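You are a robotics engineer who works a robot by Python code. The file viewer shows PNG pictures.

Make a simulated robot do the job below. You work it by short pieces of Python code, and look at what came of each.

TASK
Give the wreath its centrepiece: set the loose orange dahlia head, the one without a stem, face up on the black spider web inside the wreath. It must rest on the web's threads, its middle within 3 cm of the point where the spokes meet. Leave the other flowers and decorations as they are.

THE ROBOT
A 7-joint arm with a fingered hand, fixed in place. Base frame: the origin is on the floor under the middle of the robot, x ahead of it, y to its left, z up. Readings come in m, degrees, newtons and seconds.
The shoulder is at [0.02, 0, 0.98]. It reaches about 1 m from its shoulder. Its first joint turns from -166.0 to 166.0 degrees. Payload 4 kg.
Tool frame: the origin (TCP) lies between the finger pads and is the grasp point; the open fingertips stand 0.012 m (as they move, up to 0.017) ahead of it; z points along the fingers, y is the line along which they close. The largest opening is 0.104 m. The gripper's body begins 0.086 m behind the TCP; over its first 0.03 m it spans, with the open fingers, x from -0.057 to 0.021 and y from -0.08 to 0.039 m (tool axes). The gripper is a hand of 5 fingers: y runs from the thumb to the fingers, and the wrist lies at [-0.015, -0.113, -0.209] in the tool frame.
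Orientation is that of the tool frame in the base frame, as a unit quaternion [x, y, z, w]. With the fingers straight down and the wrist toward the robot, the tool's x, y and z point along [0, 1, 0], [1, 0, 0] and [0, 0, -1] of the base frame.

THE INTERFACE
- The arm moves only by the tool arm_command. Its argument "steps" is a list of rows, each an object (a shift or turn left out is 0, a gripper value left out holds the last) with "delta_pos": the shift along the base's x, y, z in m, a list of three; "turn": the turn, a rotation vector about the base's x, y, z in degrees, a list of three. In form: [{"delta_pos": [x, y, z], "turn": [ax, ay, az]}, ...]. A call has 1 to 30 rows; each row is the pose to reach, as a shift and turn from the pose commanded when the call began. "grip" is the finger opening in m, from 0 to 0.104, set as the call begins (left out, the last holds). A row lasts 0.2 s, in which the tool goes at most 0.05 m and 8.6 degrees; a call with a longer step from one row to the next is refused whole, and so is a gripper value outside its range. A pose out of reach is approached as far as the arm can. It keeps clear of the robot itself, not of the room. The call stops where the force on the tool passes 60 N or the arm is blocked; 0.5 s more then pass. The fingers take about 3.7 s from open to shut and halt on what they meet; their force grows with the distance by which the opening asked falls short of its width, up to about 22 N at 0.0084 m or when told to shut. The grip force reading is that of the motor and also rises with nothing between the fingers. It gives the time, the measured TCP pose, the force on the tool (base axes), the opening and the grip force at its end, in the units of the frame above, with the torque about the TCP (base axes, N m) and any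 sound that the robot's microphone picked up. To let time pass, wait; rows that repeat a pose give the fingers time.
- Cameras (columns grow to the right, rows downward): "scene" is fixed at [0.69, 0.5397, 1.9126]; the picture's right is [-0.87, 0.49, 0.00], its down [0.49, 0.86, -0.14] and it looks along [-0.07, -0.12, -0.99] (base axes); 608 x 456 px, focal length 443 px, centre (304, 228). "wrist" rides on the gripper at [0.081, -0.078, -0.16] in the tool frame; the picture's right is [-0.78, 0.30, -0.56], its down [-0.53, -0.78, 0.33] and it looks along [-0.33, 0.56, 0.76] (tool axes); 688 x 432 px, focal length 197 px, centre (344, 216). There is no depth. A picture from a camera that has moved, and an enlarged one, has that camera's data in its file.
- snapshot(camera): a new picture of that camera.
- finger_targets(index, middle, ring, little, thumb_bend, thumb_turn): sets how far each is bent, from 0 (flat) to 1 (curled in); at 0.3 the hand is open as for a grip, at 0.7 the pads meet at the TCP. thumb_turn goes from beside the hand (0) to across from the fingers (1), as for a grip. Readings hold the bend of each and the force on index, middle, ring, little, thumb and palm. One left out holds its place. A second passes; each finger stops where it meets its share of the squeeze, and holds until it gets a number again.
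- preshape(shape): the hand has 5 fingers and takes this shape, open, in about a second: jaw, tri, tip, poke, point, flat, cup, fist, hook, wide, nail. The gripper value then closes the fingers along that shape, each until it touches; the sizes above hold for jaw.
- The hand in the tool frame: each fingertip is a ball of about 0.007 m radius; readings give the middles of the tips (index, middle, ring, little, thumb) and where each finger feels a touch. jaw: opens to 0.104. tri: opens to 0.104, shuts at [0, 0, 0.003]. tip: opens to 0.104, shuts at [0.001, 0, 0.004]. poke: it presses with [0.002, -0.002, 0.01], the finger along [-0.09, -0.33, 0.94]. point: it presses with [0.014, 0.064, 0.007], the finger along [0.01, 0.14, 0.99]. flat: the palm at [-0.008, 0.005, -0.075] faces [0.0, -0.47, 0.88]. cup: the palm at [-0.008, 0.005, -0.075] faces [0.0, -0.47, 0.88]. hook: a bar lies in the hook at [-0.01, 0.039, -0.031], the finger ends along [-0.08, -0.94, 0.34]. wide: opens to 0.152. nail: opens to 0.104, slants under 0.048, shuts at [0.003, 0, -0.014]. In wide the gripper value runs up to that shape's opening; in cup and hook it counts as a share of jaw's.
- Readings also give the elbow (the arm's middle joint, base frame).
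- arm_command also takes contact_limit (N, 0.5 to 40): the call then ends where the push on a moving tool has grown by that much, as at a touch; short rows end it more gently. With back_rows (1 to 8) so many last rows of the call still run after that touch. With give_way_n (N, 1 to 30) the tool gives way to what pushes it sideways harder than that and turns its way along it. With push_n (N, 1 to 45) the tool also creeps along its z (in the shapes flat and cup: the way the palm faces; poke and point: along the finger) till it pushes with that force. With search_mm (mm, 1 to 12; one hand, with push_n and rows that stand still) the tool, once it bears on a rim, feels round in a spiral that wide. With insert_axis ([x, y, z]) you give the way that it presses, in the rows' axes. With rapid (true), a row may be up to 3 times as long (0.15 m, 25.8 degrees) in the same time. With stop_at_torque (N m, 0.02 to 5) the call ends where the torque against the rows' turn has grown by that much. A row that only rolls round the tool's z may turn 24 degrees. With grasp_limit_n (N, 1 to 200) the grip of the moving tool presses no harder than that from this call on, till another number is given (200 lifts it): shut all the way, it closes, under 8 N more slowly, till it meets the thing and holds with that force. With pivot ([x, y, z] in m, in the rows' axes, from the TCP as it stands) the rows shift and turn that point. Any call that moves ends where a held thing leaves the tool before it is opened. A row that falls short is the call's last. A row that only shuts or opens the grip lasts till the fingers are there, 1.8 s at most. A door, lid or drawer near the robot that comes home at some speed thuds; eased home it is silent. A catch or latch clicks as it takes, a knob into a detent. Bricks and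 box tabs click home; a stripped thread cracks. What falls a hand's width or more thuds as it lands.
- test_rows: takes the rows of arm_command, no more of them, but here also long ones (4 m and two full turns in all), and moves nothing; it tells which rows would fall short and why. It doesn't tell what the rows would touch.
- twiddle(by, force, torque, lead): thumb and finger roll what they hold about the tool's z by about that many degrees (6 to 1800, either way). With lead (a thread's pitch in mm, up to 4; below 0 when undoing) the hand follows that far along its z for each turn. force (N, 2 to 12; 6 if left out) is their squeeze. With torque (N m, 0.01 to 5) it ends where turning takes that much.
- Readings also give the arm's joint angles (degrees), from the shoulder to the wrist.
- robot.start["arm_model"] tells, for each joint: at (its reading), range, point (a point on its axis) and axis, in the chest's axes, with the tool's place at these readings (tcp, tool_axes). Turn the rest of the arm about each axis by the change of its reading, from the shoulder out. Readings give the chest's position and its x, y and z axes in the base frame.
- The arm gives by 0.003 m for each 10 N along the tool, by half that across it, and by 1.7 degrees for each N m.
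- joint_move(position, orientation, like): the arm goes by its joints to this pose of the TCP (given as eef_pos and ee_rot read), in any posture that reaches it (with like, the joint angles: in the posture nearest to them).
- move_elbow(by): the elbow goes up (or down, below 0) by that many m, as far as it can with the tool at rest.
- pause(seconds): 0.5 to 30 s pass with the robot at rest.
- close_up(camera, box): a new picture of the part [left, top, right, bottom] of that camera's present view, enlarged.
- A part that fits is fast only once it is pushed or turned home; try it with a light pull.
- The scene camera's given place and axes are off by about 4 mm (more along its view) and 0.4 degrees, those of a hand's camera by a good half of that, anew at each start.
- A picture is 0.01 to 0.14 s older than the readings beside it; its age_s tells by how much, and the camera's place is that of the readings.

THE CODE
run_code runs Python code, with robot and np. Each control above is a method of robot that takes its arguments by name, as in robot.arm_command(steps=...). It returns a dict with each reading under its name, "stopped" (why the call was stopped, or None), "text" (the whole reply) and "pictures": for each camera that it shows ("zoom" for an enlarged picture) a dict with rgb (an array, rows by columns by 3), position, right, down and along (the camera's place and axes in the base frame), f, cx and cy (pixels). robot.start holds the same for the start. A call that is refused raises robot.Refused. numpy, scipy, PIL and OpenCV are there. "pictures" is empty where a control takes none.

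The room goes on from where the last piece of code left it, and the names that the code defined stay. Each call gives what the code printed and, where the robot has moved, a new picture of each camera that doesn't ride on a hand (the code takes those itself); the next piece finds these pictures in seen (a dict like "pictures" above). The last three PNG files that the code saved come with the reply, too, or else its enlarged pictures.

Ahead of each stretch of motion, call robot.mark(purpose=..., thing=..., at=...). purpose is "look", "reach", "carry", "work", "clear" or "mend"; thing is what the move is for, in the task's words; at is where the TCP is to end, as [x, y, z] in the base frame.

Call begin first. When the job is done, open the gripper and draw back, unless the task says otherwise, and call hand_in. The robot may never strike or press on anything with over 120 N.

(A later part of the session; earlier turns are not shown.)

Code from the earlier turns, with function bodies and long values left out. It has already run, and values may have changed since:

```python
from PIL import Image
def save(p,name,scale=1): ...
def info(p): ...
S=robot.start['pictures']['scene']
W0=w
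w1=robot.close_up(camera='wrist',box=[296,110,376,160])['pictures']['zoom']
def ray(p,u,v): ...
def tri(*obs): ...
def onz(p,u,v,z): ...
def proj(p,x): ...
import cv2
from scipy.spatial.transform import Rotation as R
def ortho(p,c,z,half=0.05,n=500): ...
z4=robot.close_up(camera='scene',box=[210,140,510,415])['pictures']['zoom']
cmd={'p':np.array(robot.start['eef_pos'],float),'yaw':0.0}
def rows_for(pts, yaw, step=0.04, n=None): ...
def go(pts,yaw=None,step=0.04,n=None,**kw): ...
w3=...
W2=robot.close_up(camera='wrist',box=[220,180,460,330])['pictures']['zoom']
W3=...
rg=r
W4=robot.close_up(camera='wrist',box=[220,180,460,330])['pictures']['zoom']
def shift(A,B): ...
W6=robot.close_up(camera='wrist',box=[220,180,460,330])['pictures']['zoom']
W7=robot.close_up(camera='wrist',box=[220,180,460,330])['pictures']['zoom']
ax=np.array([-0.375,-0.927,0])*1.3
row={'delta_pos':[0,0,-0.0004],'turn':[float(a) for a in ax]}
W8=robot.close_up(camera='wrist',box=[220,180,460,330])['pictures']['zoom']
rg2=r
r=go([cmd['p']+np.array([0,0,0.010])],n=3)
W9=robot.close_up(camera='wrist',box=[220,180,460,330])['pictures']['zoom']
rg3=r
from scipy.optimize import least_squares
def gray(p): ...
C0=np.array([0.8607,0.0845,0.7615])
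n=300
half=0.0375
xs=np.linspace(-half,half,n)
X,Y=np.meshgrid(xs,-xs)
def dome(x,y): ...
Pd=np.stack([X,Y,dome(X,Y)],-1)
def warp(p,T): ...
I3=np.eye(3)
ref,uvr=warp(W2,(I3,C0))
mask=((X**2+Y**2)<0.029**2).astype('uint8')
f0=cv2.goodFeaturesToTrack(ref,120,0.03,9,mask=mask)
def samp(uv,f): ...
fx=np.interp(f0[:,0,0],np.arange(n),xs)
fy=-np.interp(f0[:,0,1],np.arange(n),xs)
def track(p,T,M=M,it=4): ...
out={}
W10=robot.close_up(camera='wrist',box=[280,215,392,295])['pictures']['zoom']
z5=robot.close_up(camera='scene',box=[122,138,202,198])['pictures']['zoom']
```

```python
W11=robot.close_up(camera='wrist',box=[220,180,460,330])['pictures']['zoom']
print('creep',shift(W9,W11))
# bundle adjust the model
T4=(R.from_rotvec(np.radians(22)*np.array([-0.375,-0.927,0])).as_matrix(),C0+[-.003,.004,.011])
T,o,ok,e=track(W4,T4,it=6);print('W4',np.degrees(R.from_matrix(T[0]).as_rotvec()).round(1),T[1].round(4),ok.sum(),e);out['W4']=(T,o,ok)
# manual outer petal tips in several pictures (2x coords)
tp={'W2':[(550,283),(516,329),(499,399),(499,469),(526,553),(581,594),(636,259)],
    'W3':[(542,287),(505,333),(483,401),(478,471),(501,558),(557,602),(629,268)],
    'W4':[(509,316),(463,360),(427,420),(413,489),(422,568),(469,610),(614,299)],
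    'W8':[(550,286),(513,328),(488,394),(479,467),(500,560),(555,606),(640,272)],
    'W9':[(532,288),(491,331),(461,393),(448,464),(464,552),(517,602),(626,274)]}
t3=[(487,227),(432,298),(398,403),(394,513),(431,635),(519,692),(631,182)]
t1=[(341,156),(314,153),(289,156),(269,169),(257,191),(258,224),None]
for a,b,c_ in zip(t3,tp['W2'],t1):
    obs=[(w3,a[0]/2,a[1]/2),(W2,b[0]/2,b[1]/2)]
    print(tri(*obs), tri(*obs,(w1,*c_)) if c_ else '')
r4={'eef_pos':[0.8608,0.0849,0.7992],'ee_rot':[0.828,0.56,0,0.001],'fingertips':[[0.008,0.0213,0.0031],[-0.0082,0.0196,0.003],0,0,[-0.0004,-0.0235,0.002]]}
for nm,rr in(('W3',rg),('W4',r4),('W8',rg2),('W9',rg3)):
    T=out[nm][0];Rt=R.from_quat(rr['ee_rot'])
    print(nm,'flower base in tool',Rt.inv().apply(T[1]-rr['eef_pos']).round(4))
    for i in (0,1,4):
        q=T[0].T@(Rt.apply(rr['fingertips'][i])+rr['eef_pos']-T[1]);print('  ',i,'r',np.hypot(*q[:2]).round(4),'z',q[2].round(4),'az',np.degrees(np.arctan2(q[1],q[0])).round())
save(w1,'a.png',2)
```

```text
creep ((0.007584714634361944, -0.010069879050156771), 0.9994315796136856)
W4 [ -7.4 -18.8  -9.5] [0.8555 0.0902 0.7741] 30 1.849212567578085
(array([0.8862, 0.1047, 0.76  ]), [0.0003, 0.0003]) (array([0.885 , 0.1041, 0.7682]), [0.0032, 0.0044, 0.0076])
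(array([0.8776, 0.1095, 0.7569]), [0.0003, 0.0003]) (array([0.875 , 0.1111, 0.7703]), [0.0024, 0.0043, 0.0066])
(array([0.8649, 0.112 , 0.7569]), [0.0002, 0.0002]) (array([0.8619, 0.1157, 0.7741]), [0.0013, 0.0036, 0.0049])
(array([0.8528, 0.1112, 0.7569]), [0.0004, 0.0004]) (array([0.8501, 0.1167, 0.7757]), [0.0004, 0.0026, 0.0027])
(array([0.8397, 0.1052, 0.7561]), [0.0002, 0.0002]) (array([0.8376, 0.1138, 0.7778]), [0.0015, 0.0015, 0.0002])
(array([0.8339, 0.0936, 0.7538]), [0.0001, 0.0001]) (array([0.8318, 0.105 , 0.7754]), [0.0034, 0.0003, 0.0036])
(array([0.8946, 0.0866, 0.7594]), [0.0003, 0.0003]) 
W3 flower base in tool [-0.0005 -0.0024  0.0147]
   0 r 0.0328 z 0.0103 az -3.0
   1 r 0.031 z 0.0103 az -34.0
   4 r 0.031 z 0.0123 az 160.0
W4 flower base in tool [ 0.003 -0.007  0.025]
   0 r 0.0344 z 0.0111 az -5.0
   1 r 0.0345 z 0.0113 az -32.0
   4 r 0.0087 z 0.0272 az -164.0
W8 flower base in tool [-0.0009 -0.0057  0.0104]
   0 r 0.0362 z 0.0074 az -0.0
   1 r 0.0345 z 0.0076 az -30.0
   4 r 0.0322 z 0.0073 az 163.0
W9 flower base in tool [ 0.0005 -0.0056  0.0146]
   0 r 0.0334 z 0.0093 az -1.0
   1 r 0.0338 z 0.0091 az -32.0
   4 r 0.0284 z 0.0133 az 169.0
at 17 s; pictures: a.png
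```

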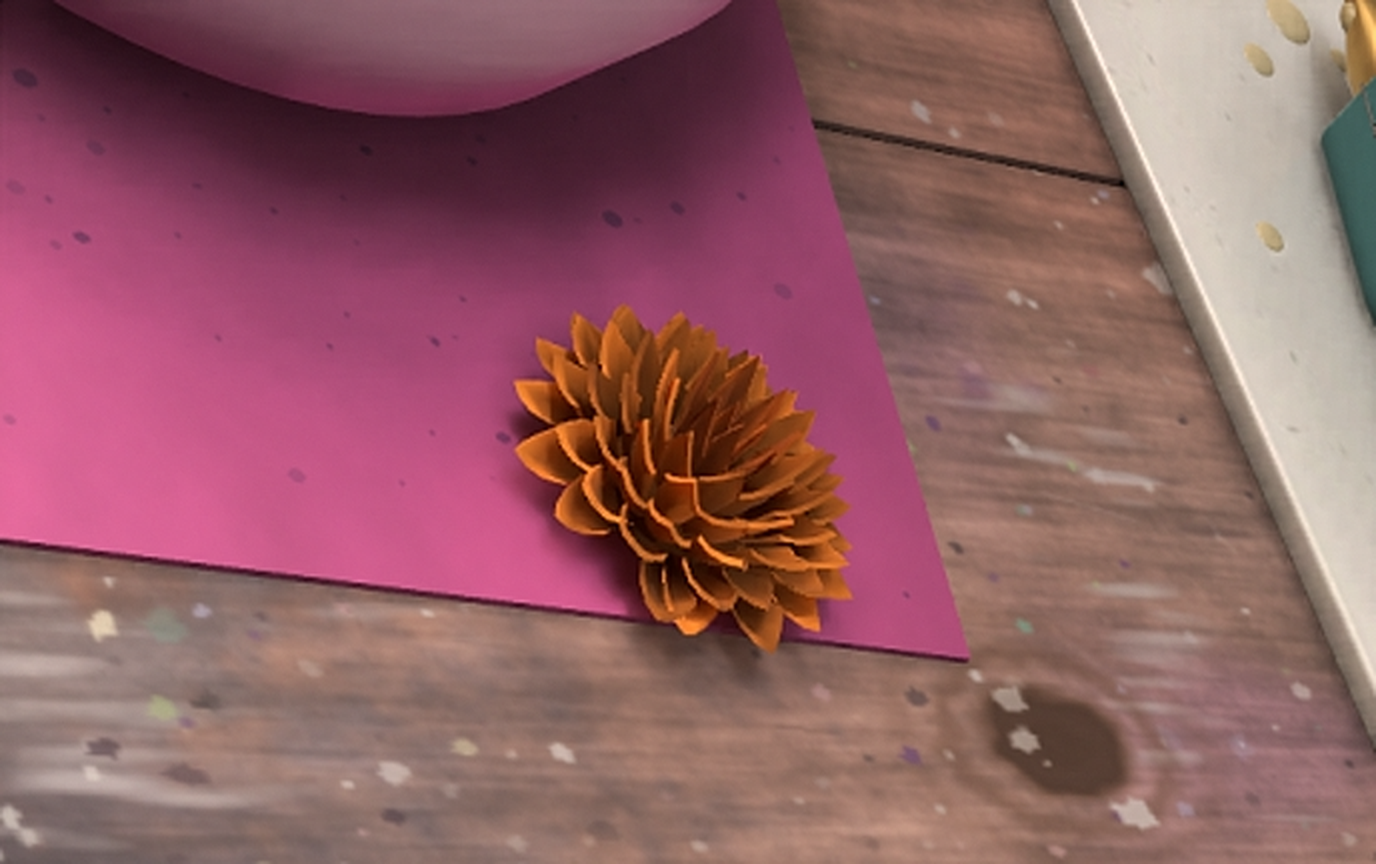

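```python
r=go([cmd['p']+np.array([0,0,0.010])],n=3)
W12=robot.close_up(camera='wrist',box=[220,180,460,330])['pictures']['zoom'];save(W12,'a.png',2)
print(shift(W9,W12))
T9=out['W9'][0]
T,o,ok,e=track(W12,(T9[0],T9[1]+[0,0,0.008]));out['W12']=(T,o,ok);rg4=r
print(np.degrees(R.from_matrix(T[0]).as_rotvec()).round(1),T[1].round(4),ok.sum(),round(e,2),R.from_quat(r['ee_rot']).inv().apply(T[1]-r['eef_pos']).round(4))
```

```text
t: 17.7
eef_pos: [0.8562, 0.0865, 0.7911]
ee_rot: [0.828, 0.56, 0.005, 0.01]
force: [0.1, -0.3, -0.2]
ft_torque: [0.02, 0.0, -0.01]
opening: 0.0456
grasp_force: 3.9
shape: tri
bend: [0.54, 0.56, 1.0, 1.0, 0.51, 1.0]
finger forces: [1.8, 1.9, 0.0, 0.0, 3.2, 0.0]
fingertips: [[0.0084, 0.0264, 0.0038], [-0.0087, 0.0258, 0.0034], [-0.0249, -0.0054, -0.0619], [-0.0367, -0.0067, -0.068], [-0.0004, -0.0347, 0.003]]
touch: [[0.0083, 0.0228, 0.006], [-0.0059, 0.0228, 0.0089], -, -, [-0.0003, -0.0291, 0.006]]
joint angles: [-12.0, 73.4, -10.6, 30.8, -14.5, 44.4, 41.3]
elbow: [0.3732, 0.0763, 1.0901]
joints allow a turn about the tool's z of: [20.0, -60.0]
chest position: [-0.0009, 0.0005, 0.9812]
chest axes: [[1.0, 0.0, 0.0], [0.0, 1.0, 0.0], [0.0, 0.0, 1.0]]
((-0.7157967305289503, -0.16213801783720072), 0.9484753818511963)
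[-4.8 -3.4 -8.2] [0.8537 0.0911 0.7769] 70 1.07 [ 0.0034 -0.0044  0.0141]
at 18 s; pictures: scene, a.png
```

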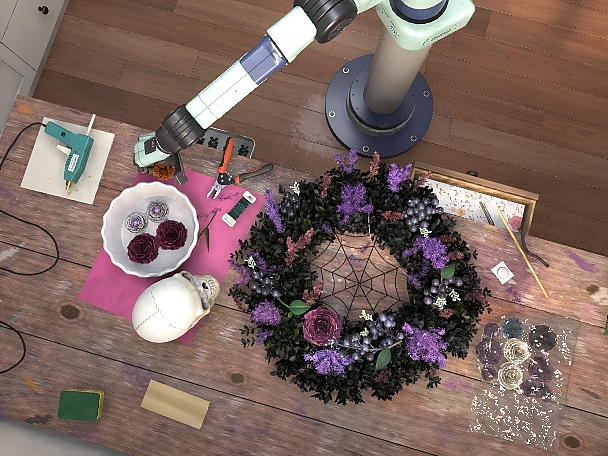

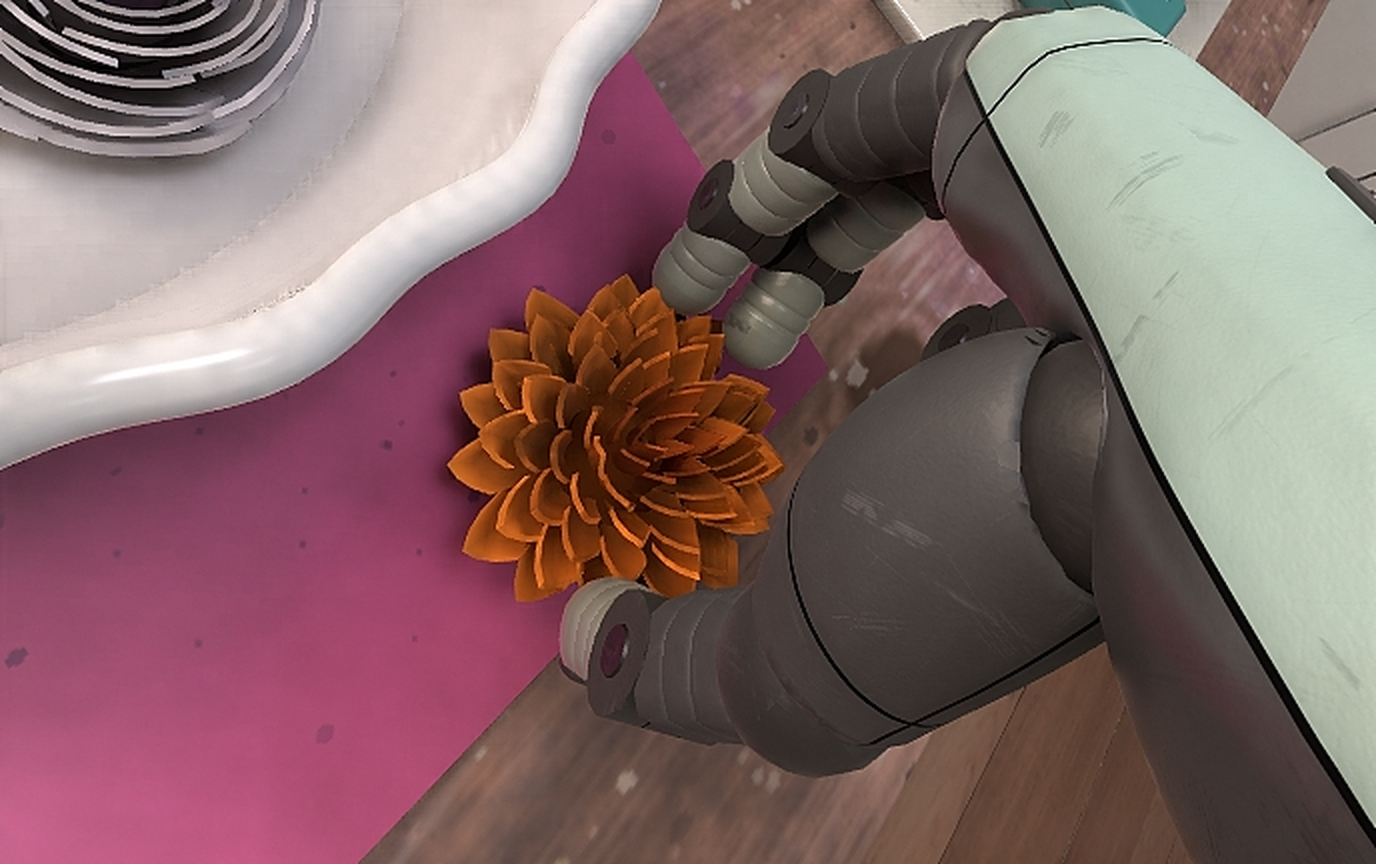

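```python
r=robot.pause(seconds=1.0);print(r['text'])
W13=robot.close_up(camera='wrist',box=[220,180,460,330])['pictures']['zoom']
def flow(A,B,box=(235,150,385,285)):
    a,b=gray(A),gray(B);m=np.zeros_like(a);cv2.circle(m,(308,225),62,1,-1)
    f=cv2.goodFeaturesToTrack(a,80,0.03,5,mask=m);g,st,e=cv2.calcOpticalFlowPyrLK(a,b,f,None,winSize=(15,15),maxLevel=3)
    return np.median((g-f)[:,0],0).round(2)
print(flow(W9,W12),flow(W12,W13),shift(W12,W13))
w5=robot.snapshot(camera='wrist')['pictures']['wrist'];save(w5,'a.png',2)
# wreath heights from the start pictures
print('purple tip',tri((z4,305/2,165/2),(W0,415/2,172/2)),'purple inner',tri((z4,350/2,303/2),(W0,278/2,85/2)),'white sprig',tri((z4,394/2,160/2),(W0,300/2,192/2)),'pink',tri((z4,494/2,135/2),(W0,103/2,180/2)))
```

```text
t: 18.7
eef_pos: [0.8561, 0.0866, 0.791]
ee_rot: [0.828, 0.56, 0.004, 0.011]
force: [-0.3, -0.1, 1.4]
mean force: [0.29, -0.17, 0.04]
ft_torque: [0.0, -0.02, 0.01]
opening: 0.044
grasp_force: 4.2
shape: tri
bend: [0.55, 0.55, 1.0, 1.0, 0.52, 1.0]
finger forces: [1.4, 2.2, 0.0, 0.0, 2.8, 0.1]
fingertips: [[0.0087, 0.0269, 0.0033], [-0.0087, 0.0258, 0.0034], [-0.0249, -0.0054, -0.0619], [-0.0367, -0.0067, -0.068], [-0.001, -0.0342, 0.0032]]
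touch: [[0.0081, 0.0217, 0.0073], [-0.0053, 0.0228, 0.0094], -, -, [-0.0011, -0.0281, 0.0049]]
joint angles: [-12.0, 73.4, -10.6, 30.8, -14.5, 44.4, 41.3]
elbow: [0.3732, 0.0763, 1.0901]
chest position: [-0.0009, 0.0005, 0.9812]
chest axes: [[1.0, 0.0, 0.0], [0.0, 1.0, 0.0], [0.0, 0.0, 1.0]]
[-0.63 -0.24] [0.33 1.11] ((0.5365759349567725, 0.8146737756457156), 0.959018577003479)
purple tip (array([0.6453, 0.2876, 0.8572]), [0.0015, 0.0015]) purple inner (array([0.6629, 0.391 , 0.8282]), [0.0046, 0.0046]) white sprig (array([0.5841, 0.3152, 0.8472]), [0.0032, 0.0032]) pink (array([0.5137, 0.339 , 0.8708]), [0.0031, 0.0031])
at 19 s; pictures: scene, a.png
```

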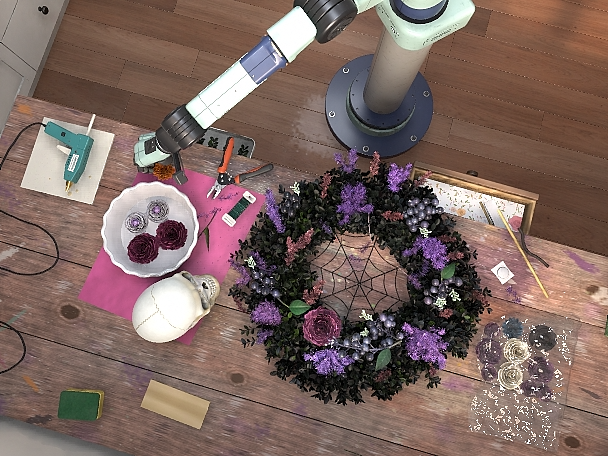

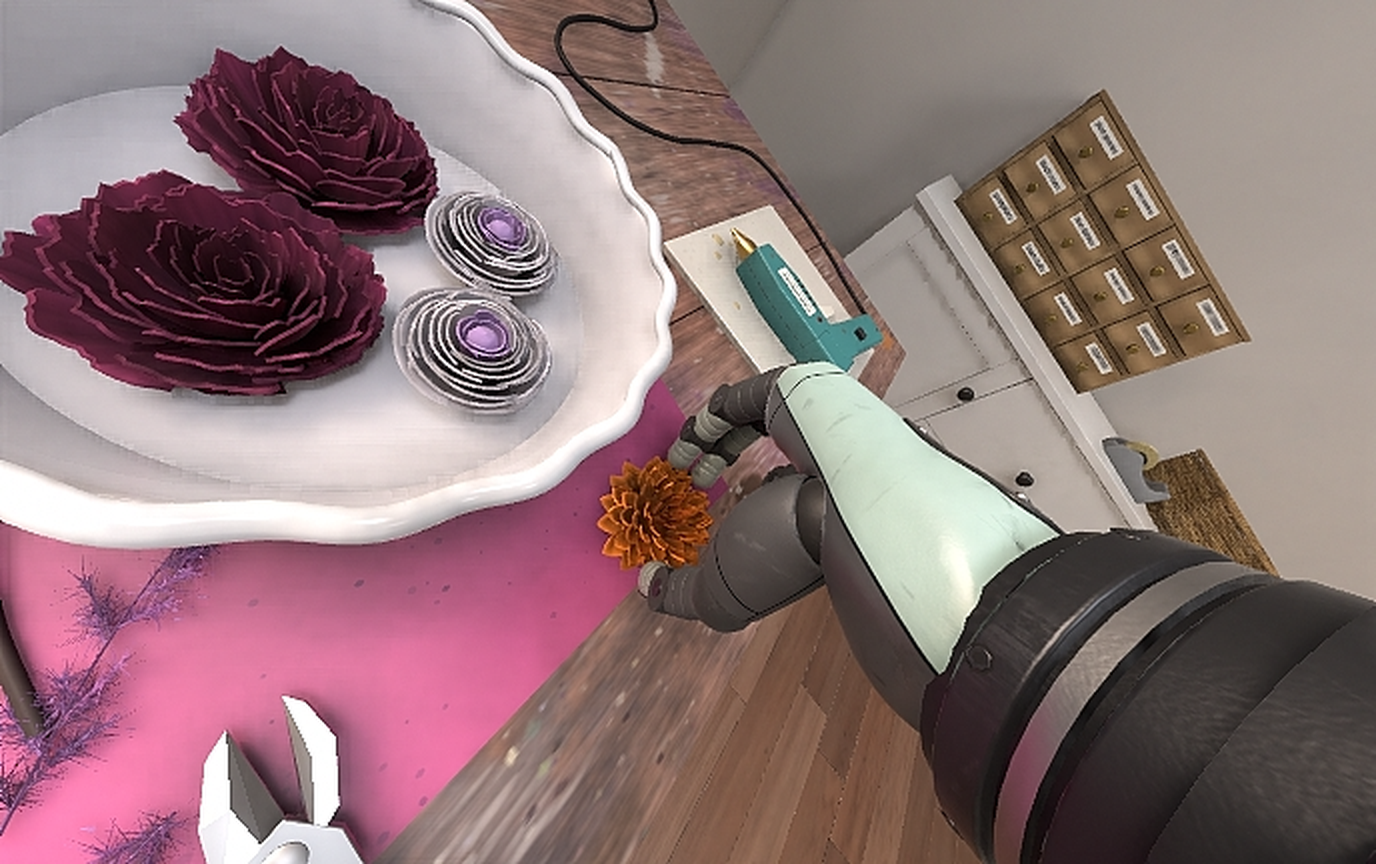

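```python
def fl(A,B,c,rad):
    a,b=gray(A),gray(B)
    f=np.array([[c]],'float32');g,st,e=cv2.calcOpticalFlowPyrLK(a,b,f,None,winSize=(2*rad+1,2*rad+1),maxLevel=1,criteria=(3,100,1e-4))
    return (g-f)[0,0].round(2)
for nm,c_,rad in[('index',(352,128),12),('fl near index',(330,175),12),('middle',(389,155),12),('fl near middle',(355,205),12),('fl left',(255,225),12),('fl right',(365,240),12),('fl near thumb',(300,272),12),('thumb',(305,318),14)]:
    print(nm,fl(W9,W12,c_,rad),fl(W12,W13,c_,rad),fl(W9,W13,c_,rad))
X=out['W12'][0][1]+[0,0,0.012];print('px per mm down',proj(W12,X+[0,0,-0.001])-proj(W12,X))
Image.fromarray(np.hstack([cv2.resize(np.asarray(p['rgb']).astype('uint8')[90:360,210:430],None,fx=2.2,fy=2.2,interpolation=cv2.INTER_CUBIC) for p in (W9,W12,W13)])).save('a.png')
ctrl=[(0.835,0.085,0.90),(0.74,0.22,0.97),(0.66,0.42,0.95),(0.565,0.597,0.925)]
rows=rows_for(ctrl,30,step=0.046)
im=np.asarray(S['rgb']).astype('uint8').copy()
for w_ in rows:
    P=cmd['p']+w_['delta_pos'];print(P.round(3),round(w_['turn'][2]-22),'bowl gap',round(np.hypot(P[0]-0.945,P[1]-0.23)-0.12,3))
    u,v=proj(S,[P[0],P[1],0.8]);cv2.circle(im,(int(u),int(v)),2,(0,255,0),-1)
Image.fromarray(im).resize((1216,912)).save('b.png')
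print(robot.test_rows(steps=rows)['text'])
```

```text
index [ 0.01 -0.03] [-0.12  0.74] [0.03 0.77]
fl near index [-0.3  -0.23] [-0.85  1.06] [-1.28  0.84]
middle [0.12 0.07] [-1.08  0.83] [-1.    0.88]
fl near middle [-0.41 -0.13] [-0.26  0.38] [-0.58  0.25]
fl left [-0.73 -0.48] [0.53 1.9 ] [-0.22  1.5 ]
fl right [-0.43 -0.05] [ 0.19 -0.13] [-0.27 -0.15]
fl near thumb [-0.7  -0.34] [1.27 1.31] [0.5  0.91]
thumb [-0.3  -0.79] [3.23 2.13] [2.9 1.3]
px per mm down [-1.5652396   0.56675853]
[0.858 0.087 0.798] -22 bowl gap 0.047
[0.853 0.089 0.813] -20 bowl gap 0.048
[0.844 0.096 0.837] -18 bowl gap 0.048
[0.828 0.113 0.865] -15 bowl gap 0.046
[0.807 0.141 0.891] -12 bowl gap 0.044
[0.785 0.175 0.91 ] -8 bowl gap 0.05
[0.763 0.211 0.923] -5 bowl gap 0.063
[0.742 0.248 0.933] -1 bowl gap 0.084
[0.722 0.287 0.939] 2 bowl gap 0.111
[0.701 0.326 0.943] 6 bowl gap 0.142
[0.682 0.365 0.944] 9 bowl gap 0.176
[0.662 0.404 0.944] 13 bowl gap 0.212
[0.643 0.444 0.942] 16 bowl gap 0.25
[0.623 0.483 0.939] 20 bowl gap 0.29
[0.604 0.523 0.935] 23 bowl gap 0.33
[0.587 0.555 0.931] 26 bowl gap 0.364
[0.575 0.579 0.928] 28 bowl gap 0.388
[0.567 0.592 0.926] 30 bowl gap 0.403
[0.565 0.597 0.925] 30 bowl gap 0.408
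every row is in reach
fingertips at the last pose, as now bent (base frame): [[0.584, 0.617, 0.921], [0.592, 0.601, 0.921], [0.571, 0.571, 0.987], [0.575, 0.561, 0.993], [0.536, 0.578, 0.921]]
at 19 s; pictures: scene, a.png, b.png
```

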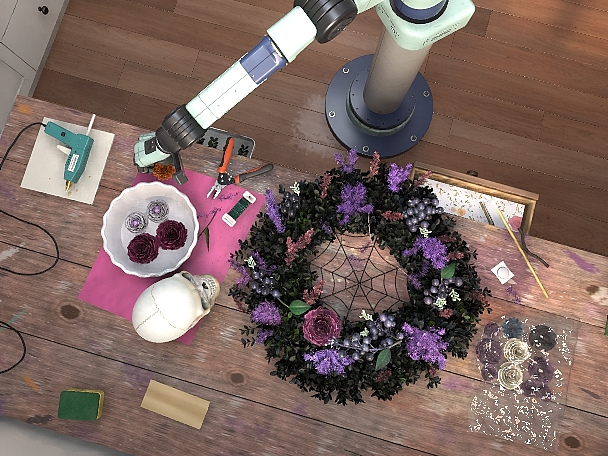

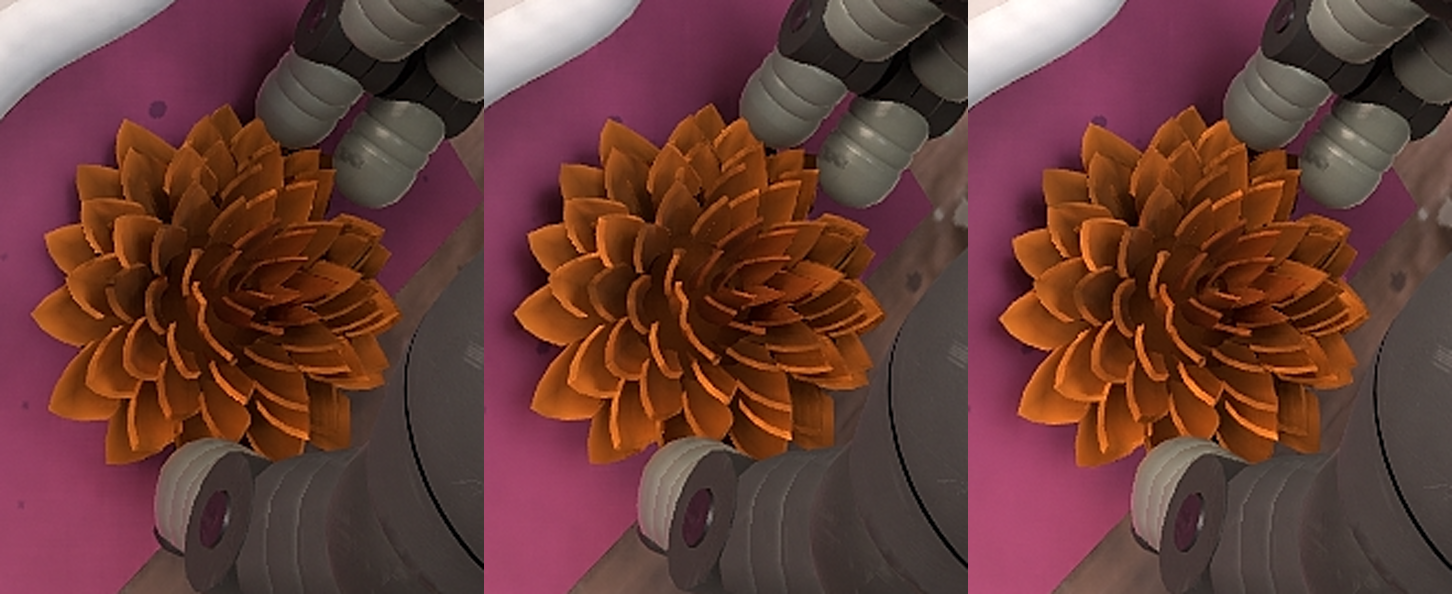

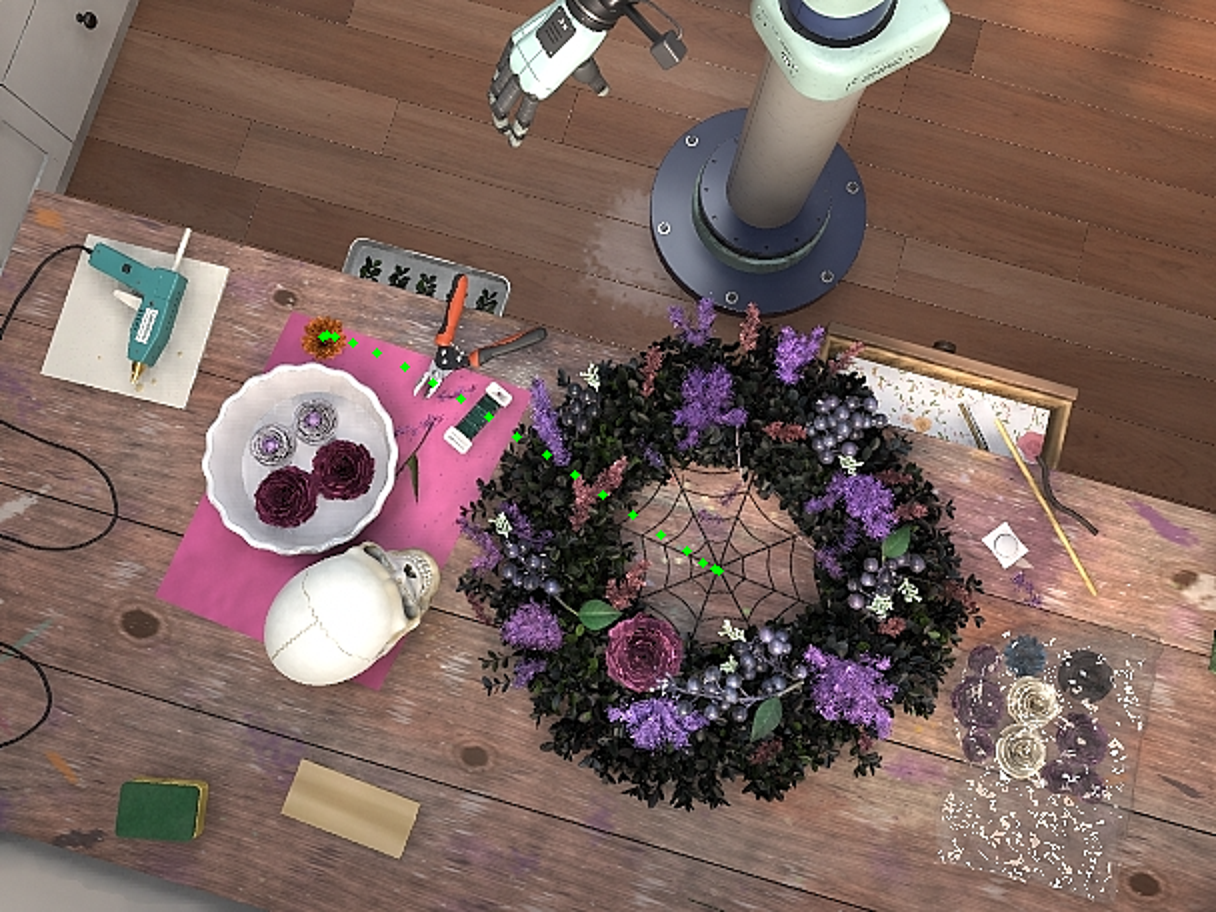

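```python
spots=[('index',(352,128),12),('fl near index',(330,175),12),('middle',(389,155),12),('fl near middle',(355,205),12),('fl left',(255,225),12),('fl right',(365,240),12),('fl near thumb',(300,272),12),('thumb',(305,318),14)]
r=robot.pause(seconds=1.0);print(r['text'])
W14=robot.close_up(camera='wrist',box=[220,180,460,330])['pictures']['zoom']
for nm,c_,rad in spots: print(nm,fl(W13,W14,c_,rad))
save(robot.close_up(camera='wrist',box=[280,215,392,295])['pictures']['zoom'],'a.png',2)
```

```text
t: 19.7
eef_pos: [0.8561, 0.0865, 0.791]
ee_rot: [0.828, 0.56, 0.004, 0.011]
force: [-0.8, -0.2, -0.5]
mean force: [0.03, -0.03, -0.1]
ft_torque: [0.02, 0.02, -0.01]
opening: 0.0437
grasp_force: 4.4
shape: tri
bend: [0.55, 0.56, 1.0, 1.0, 0.51, 1.0]
finger forces: [1.6, 2.2, 0.1, 0.0, 2.8, 0.0]
fingertips: [[0.0087, 0.0269, 0.0033], [-0.0087, 0.0258, 0.0034], [-0.0249, -0.0054, -0.0619], [-0.0367, -0.0067, -0.068], [-0.001, -0.0342, 0.0032]]
touch: [[0.0082, 0.0212, 0.0067], [-0.0054, 0.0225, 0.009], -, -, [0.0001, -0.0293, 0.0048]]
joint angles: [-12.0, 73.4, -10.6, 30.8, -14.5, 44.4, 41.3]
elbow: [0.3732, 0.0763, 1.0901]
chest position: [-0.0009, 0.0005, 0.9812]
chest axes: [[1.0, 0.0, 0.0], [0.0, 1.0, 0.0], [0.0, 0.0, 1.0]]
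index [-1.16  1.01]
fl near index [-1.02  0.13]
middle [-0.22  0.47]
fl near middle [-1.71  0.4 ]
fl left [-2.14  0.64]
fl right [-1.33  0.67]
fl near thumb [-2.    0.47]
thumb [-1.11 -0.77]
at 20 s; pictures: scene, a.png
```

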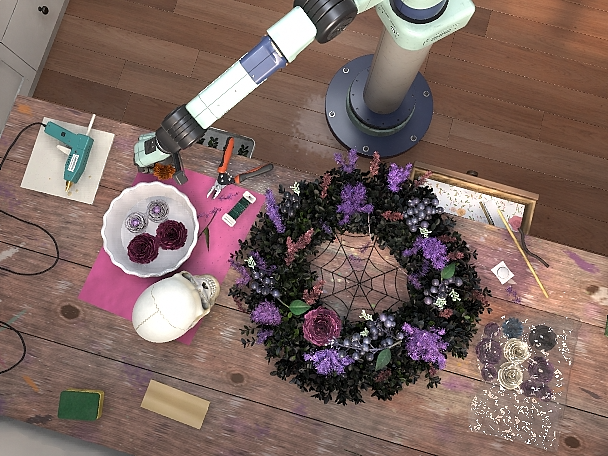

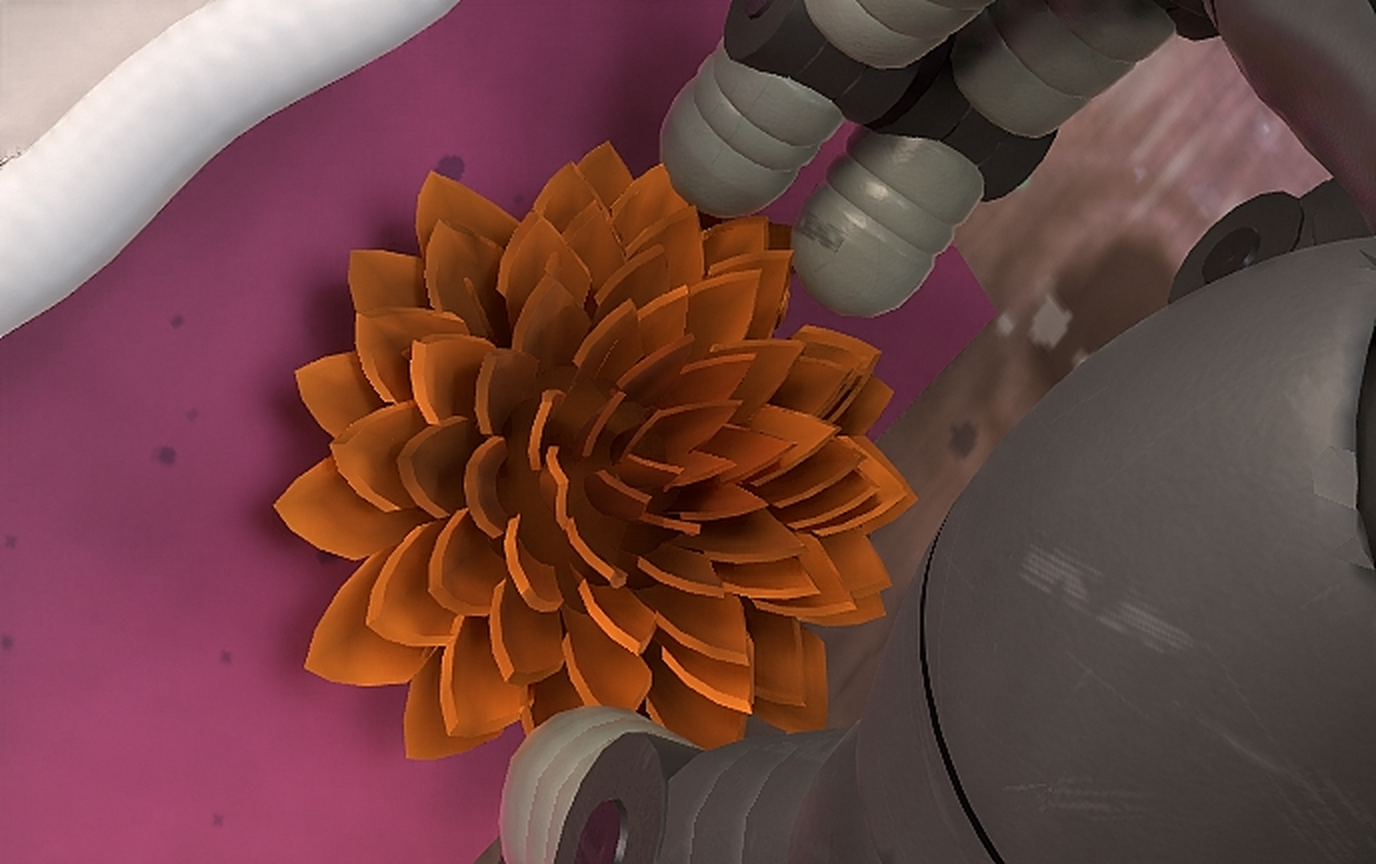

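```python
r=robot.arm_command(steps=[{}]*2,grasp_limit_n=1.5);print(r['text'])
W15=robot.close_up(camera='wrist',box=[220,180,460,330])['pictures']['zoom']
r=robot.pause(seconds=1.0);print(r['text'])
W16=robot.close_up(camera='wrist',box=[220,180,460,330])['pictures']['zoom']
for nm,c_,rad in spots: print(nm,fl(W14,W15,c_,rad),fl(W15,W16,c_,rad))
save(robot.close_up(camera='wrist',box=[280,215,392,295])['pictures']['zoom'],'a.png',2)
```

```text
t: 20.6
eef_pos: [0.8561, 0.0866, 0.791]
ee_rot: [0.828, 0.56, 0.004, 0.011]
force: [0.5, 0.4, -0.1]
mean force: [-0.32, 0.04, 0.05]
ft_torque: [0.0, -0.02, -0.02]
opening: 0.0415
grasp_force: 1.3
shape: tri
bend: [0.55, 0.56, 0.98, 0.99, 0.52, 1.0]
finger forces: [0.0, 0.1, 0.0, 0.0, 0.0, 0.0]
fingertips: [[0.0085, 0.0266, 0.0046], [-0.009, 0.0244, 0.0044], [-0.0249, -0.0056, -0.06], [-0.0359, -0.0076, -0.0662], [0.0001, -0.032, 0.0027]]
joint angles: [-12.0, 73.4, -10.6, 30.8, -14.5, 44.4, 41.3]
elbow: [0.3732, 0.0763, 1.0901]
joints allow a turn about the tool's z of: [20.0, -60.0]
chest position: [-0.0009, 0.0005, 0.9812]
chest axes: [[1.0, 0.0, 0.0], [0.0, 1.0, 0.0], [0.0, 0.0, 1.0]]
t: 22.1
eef_pos: [0.8579, 0.0871, 0.7928]
ee_rot: [0.828, 0.56, 0.005, 0.01]
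force: [-0.4, 0.5, 2.5]
mean force: [0.0, 0.01, 1.85]
ft_torque: [0.0, 0.0, 0.03]
opening: 0.0215
grasp_force: 1.6
shape: tri
bend: [0.64, 0.64, 0.96, 0.97, 0.6, 1.0]
finger forces: [0.4, 1.4, 0.1, 0.0, 2.0, 0.0]
fingertips: [[0.0091, 0.0153, 0.0031], [-0.0094, 0.0157, 0.0041], [-0.0251, -0.0067, -0.057], [-0.0373, -0.0068, -0.0648], [0.0006, -0.0199, 0.0022]]
touch: [[0.0094, 0.0111, 0.0084], [-0.0033, 0.0124, 0.0111], -, -, [-0.0004, -0.0178, 0.0076]]
joint angles: [-12.0, 73.3, -10.6, 30.8, -14.5, 44.5, 41.2]
elbow: [0.3732, 0.0763, 1.0901]
chest position: [-0.001, 0.0005, 0.9812]
chest axes: [[1.0, 0.0, 0.0001], [0.0, 1.0, 0.0], [-0.0001, 0.0, 1.0]]
index [-2.47  5.78] [ 6.72 -9.39]
fl near index [ 9.37 -2.56] [-3.27  0.87]
middle [-2.27  7.1 ] [ 52.37 -27.56]
fl near middle [-12.96   5.2 ] [-3.41  0.63]
fl left [-6.11 -2.93] [-2.24  3.82]
fl right [-14.22   4.24] [-2.43 -0.3 ]
fl near thumb [15.    7.67] [-0.98  2.33]
thumb [  1.32 -12.76] [  9.11 -26.52]
at 22 s; pictures: scene, a.png
```

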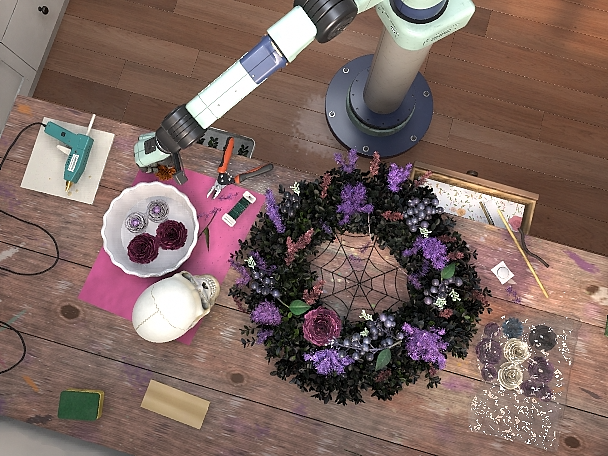

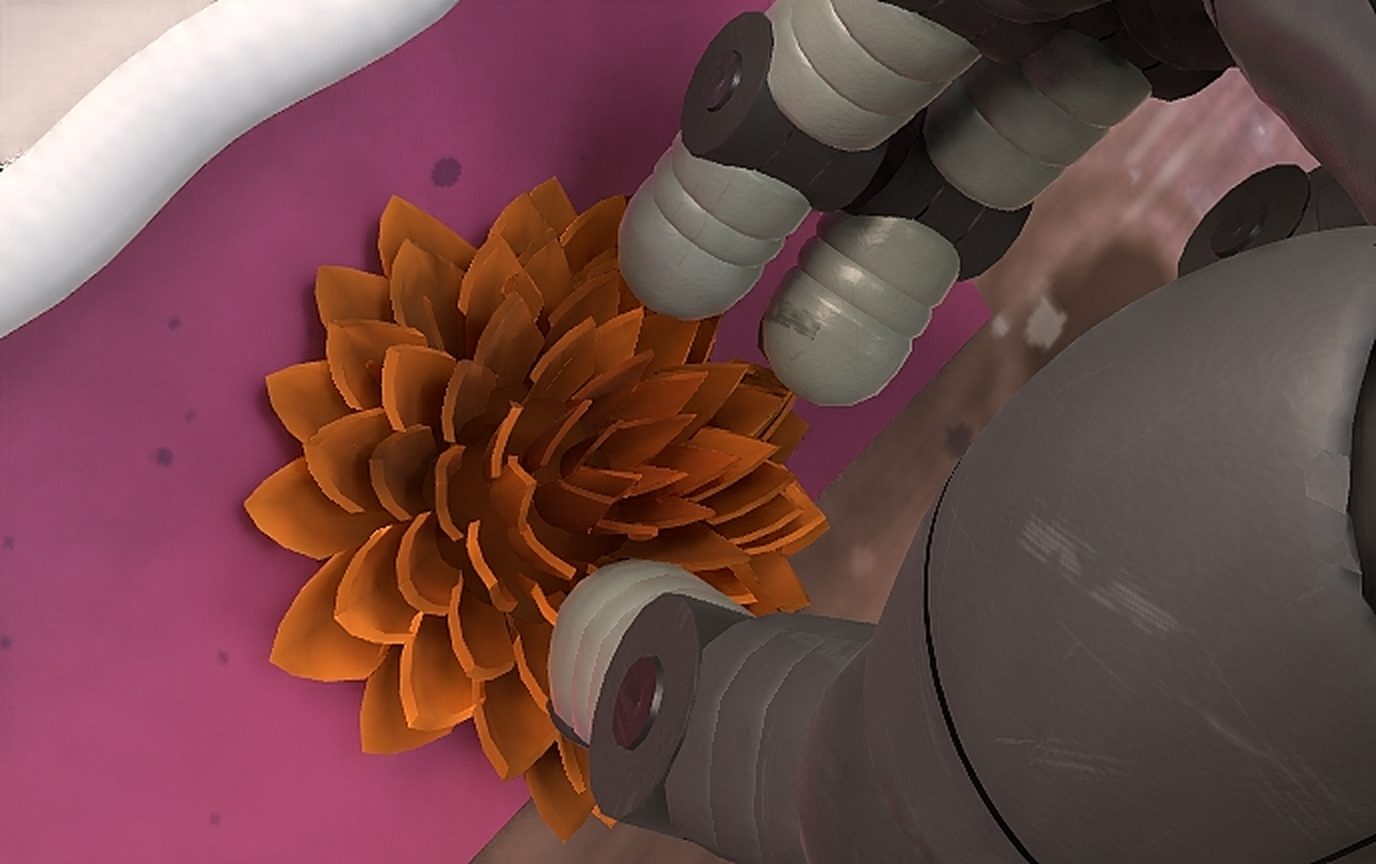

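```python
rg5=r
# petal tips in w3 (2x coords); draw their rays with height ticks into the oblique first picture
T3=[(519,692),(431,635),(394,513),(398,403),(432,298),(487,227),(697,734),(735,715),(843,630),(884,530),
    (480,596),(553,672),(636,700),(772,678),(437,462),(445,352),(707,690),(826,607)]
k=5
x0,y0=240,135
im=cv2.resize(np.asarray(w1['rgb']).astype('uint8')[y0:340,x0:445],None,fx=k,fy=k,interpolation=cv2.INTER_CUBIC)
im3=cv2.resize(np.asarray(w3['rgb']).astype('uint8'),None,fx=2,fy=2,interpolation=cv2.INTER_CUBIC)
for i,(u,v) in enumerate(T3):
    pts=[((proj(w1,onz(w3,u/2,v/2,0.7597+h))-[x0,y0])*k).astype(int) for h in (0,0.005,0.01,0.015,0.02)]
    for j,p_ in enumerate(pts): cv2.circle(im,tuple(map(int,p_)),2,[(255,255,255),(0,255,0),(0,255,255),(80,80,255),(255,0,255)][j],-1)
    cv2.putText(im,str(i),tuple(map(int,pts[0]+[-14,14])),0,0.5,(255,255,255),1)
    cv2.putText(im3,str(i),(u,v),0,0.6,(255,255,255),2)
Image.fromarray(im).save('a.png');Image.fromarray(im3[130:780,330:980]).save('b.png')
for nm,p in (('W8',W8),):
    Image.fromarray(np.hstack([cv2.resize(np.asarray(p['rgb']).astype('uint8')[90:360,210:430],None,fx=3,fy=3,interpolation=cv2.INTER_CUBIC) for p in (W3,W8)])).save('c.png')
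```

```text
at 22 s; pictures: a.png, b.png, c.png
```

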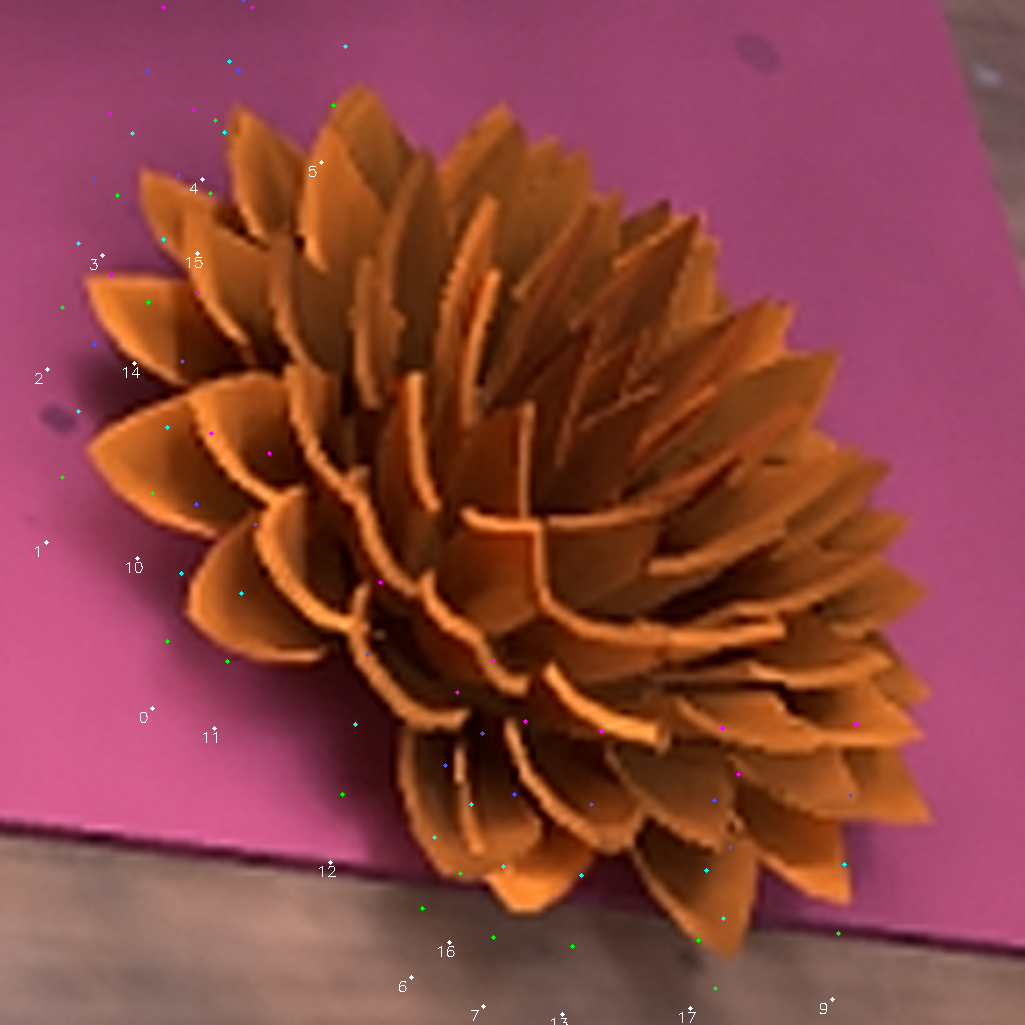

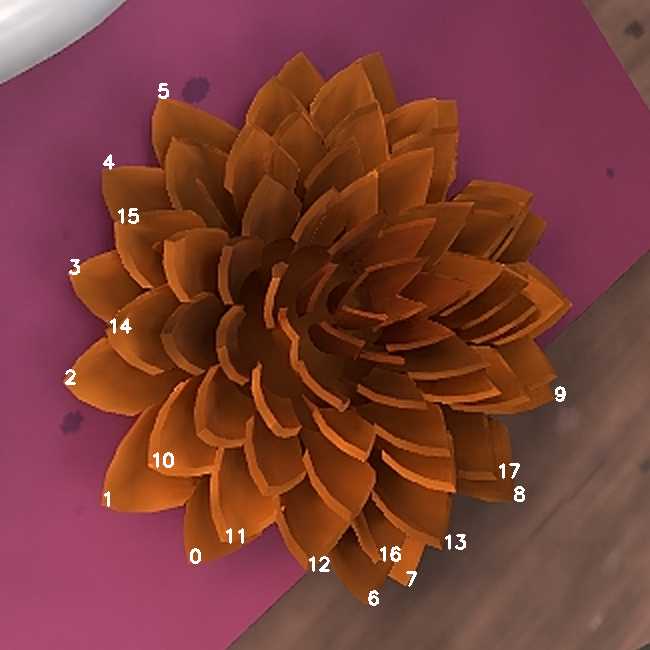

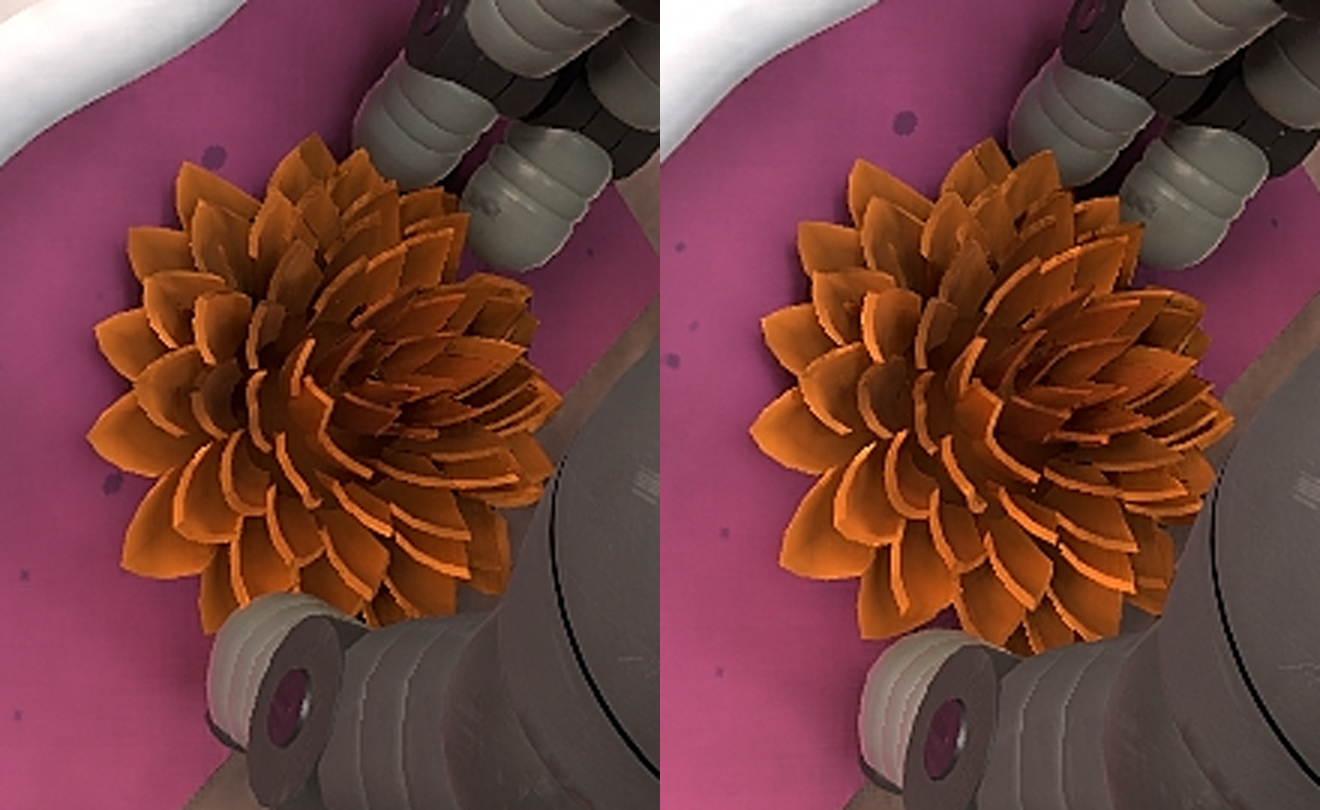

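```python
Z0=0.7597
ring1=[(519,692),(431,635),(394,513),(398,403),(432,298),(487,227),(631,182),(709,182),(786,230),(876,352),(903,437),(884,530),(843,630),(735,715),(697,734)]
P=np.array([onz(w3,u/2,v/2,Z0+0.0073) for u,v in ring1])
def circ(P):
    A=np.c_[2*P[:,:2],np.ones(len(P))];s=np.linalg.lstsq(A,(P[:,:2]**2).sum(1),rcond=None)[0];return s[:2],np.sqrt(s[2]+s[0]**2+s[1]**2)
c1,r1=circ(np.delete(P,10,0));print(c1,r1)
def pol(p): return round(float(np.hypot(*(p[:2]-c1))),4),round(float(np.degrees(np.arctan2(p[1]-c1[1],p[0]-c1[0])))),round(float(p[2]-Z0),4)
print([pol(p) for p in P])
def w1pt(u,v): return (w1,240+u/5,135+v/5)
for a,b in [((480,596),(192,400)),((553,672),(258,540)),((636,700),(365,680)),((772,678),(615,848)),((437,462),(180,195)),((445,352),(240,105)),((707,690),(478,850)),((826,607),(728,852)),((500,268),(333,130)),((876,352),(930,690)),((903,437),(930,822)),((884,530),(850,902)),((843,630),(735,955)),((735,715),(525,912)),((697,734),(450,878))]:
    X_,e=tri((w3,a[0]/2,a[1]/2),w1pt(*b));print(a,pol(X_),e)
k=4;x0,y0=180,75
im3=cv2.resize(np.asarray(w3['rgb']).astype('uint8')[y0:380,x0:470],None,fx=k,fy=k,interpolation=cv2.INTER_CUBIC)
im3=np.clip(im3.astype(float)*1.4,0,255).astype('uint8')
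for rr,h,col in((r1,0.0073,(0,255,0)),(0.0285,0.0125,(0,255,255)),(0.024,0.0175,(255,255,255))):
    for a in range(0,360,5):
        uv=(proj(w3,[c1[0]+rr*np.cos(np.radians(a)),c1[1]+rr*np.sin(np.radians(a)),Z0+h])-[x0,y0])*k
        cv2.circle(im3,tuple(map(int,uv)),2,col,-1)
        if a%30==0 and h<0.008: cv2.putText(im3,str(a),tuple(map(int,uv)),0,0.6,col,1)
Image.fromarray(im3).save('a.png')
Image.fromarray(np.clip(cv2.resize(np.asarray(W4['rgb']).astype('uint8')[135:340,195:395],None,fx=5,fy=5,interpolation=cv2.INTER_CUBIC)*1.4,0,255).astype('uint8')).save('b.png')
z6=robot.close_up(camera='scene',box=[122,138,202,198])['pictures']['zoom']; save(z6,'c.png',2)
```

```text
[0.86082664 0.0838348 ] 0.03211096349568557
[(0.0315, 152, 0.0073), (0.0334, 132, 0.0073), (0.0318, 108, 0.0073), (0.0312, 86, 0.0073), (0.0318, 64, 0.0073), (0.0326, 45, 0.0073), (0.0317, 10, 0.0073), (0.033, -8, 0.0073), (0.032, -29, 0.0073), (0.032, -64, 0.0073), (0.0332, -84, 0.0073), (0.0315, -105, 0.0073), (0.0322, -129, 0.0073), (0.032, -159, 0.0073), (0.0327, -168, 0.0073)]
(480, 596) (0.0281, 131, 0.0126) [0.0005, 0.0005]
(553, 672) (0.0294, 153, 0.014) [0.0001, 0.0001]
(636, 700) (0.029, 173, 0.0132) [0.0, 0.0]
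(772, 678) (0.0296, -151, 0.0127) [0.0009, 0.0009]
(437, 462) (0.0284, 100, 0.0136) [0.0002, 0.0002]
(445, 352) (0.0287, 76, 0.0125) [0.0003, 0.0003]
(707, 690) (0.0284, -163, 0.0071) [0.0004, 0.0004]
(826, 607) (0.0276, -130, 0.0118) [0.0006, 0.0006]
(500, 268) (0.0281, 49, 0.0076) [0.0003, 0.0003]
(876, 352) (0.0321, -64, 0.0076) [0.0003, 0.0003]
(903, 437) (0.0332, -84, 0.0075) [0.0002, 0.0002]
(884, 530) (0.0318, -105, 0.0075) [0.0003, 0.0003]
(843, 630) (0.0323, -128, 0.0078) [0.0005, 0.0005]
(735, 715) (0.0321, -158, 0.0075) [0.0008, 0.0008]
(697, 734) (0.0327, -167, 0.0077) [0.0006, 0.0006]
at 22 s; pictures: a.png, b.png, c.png
```

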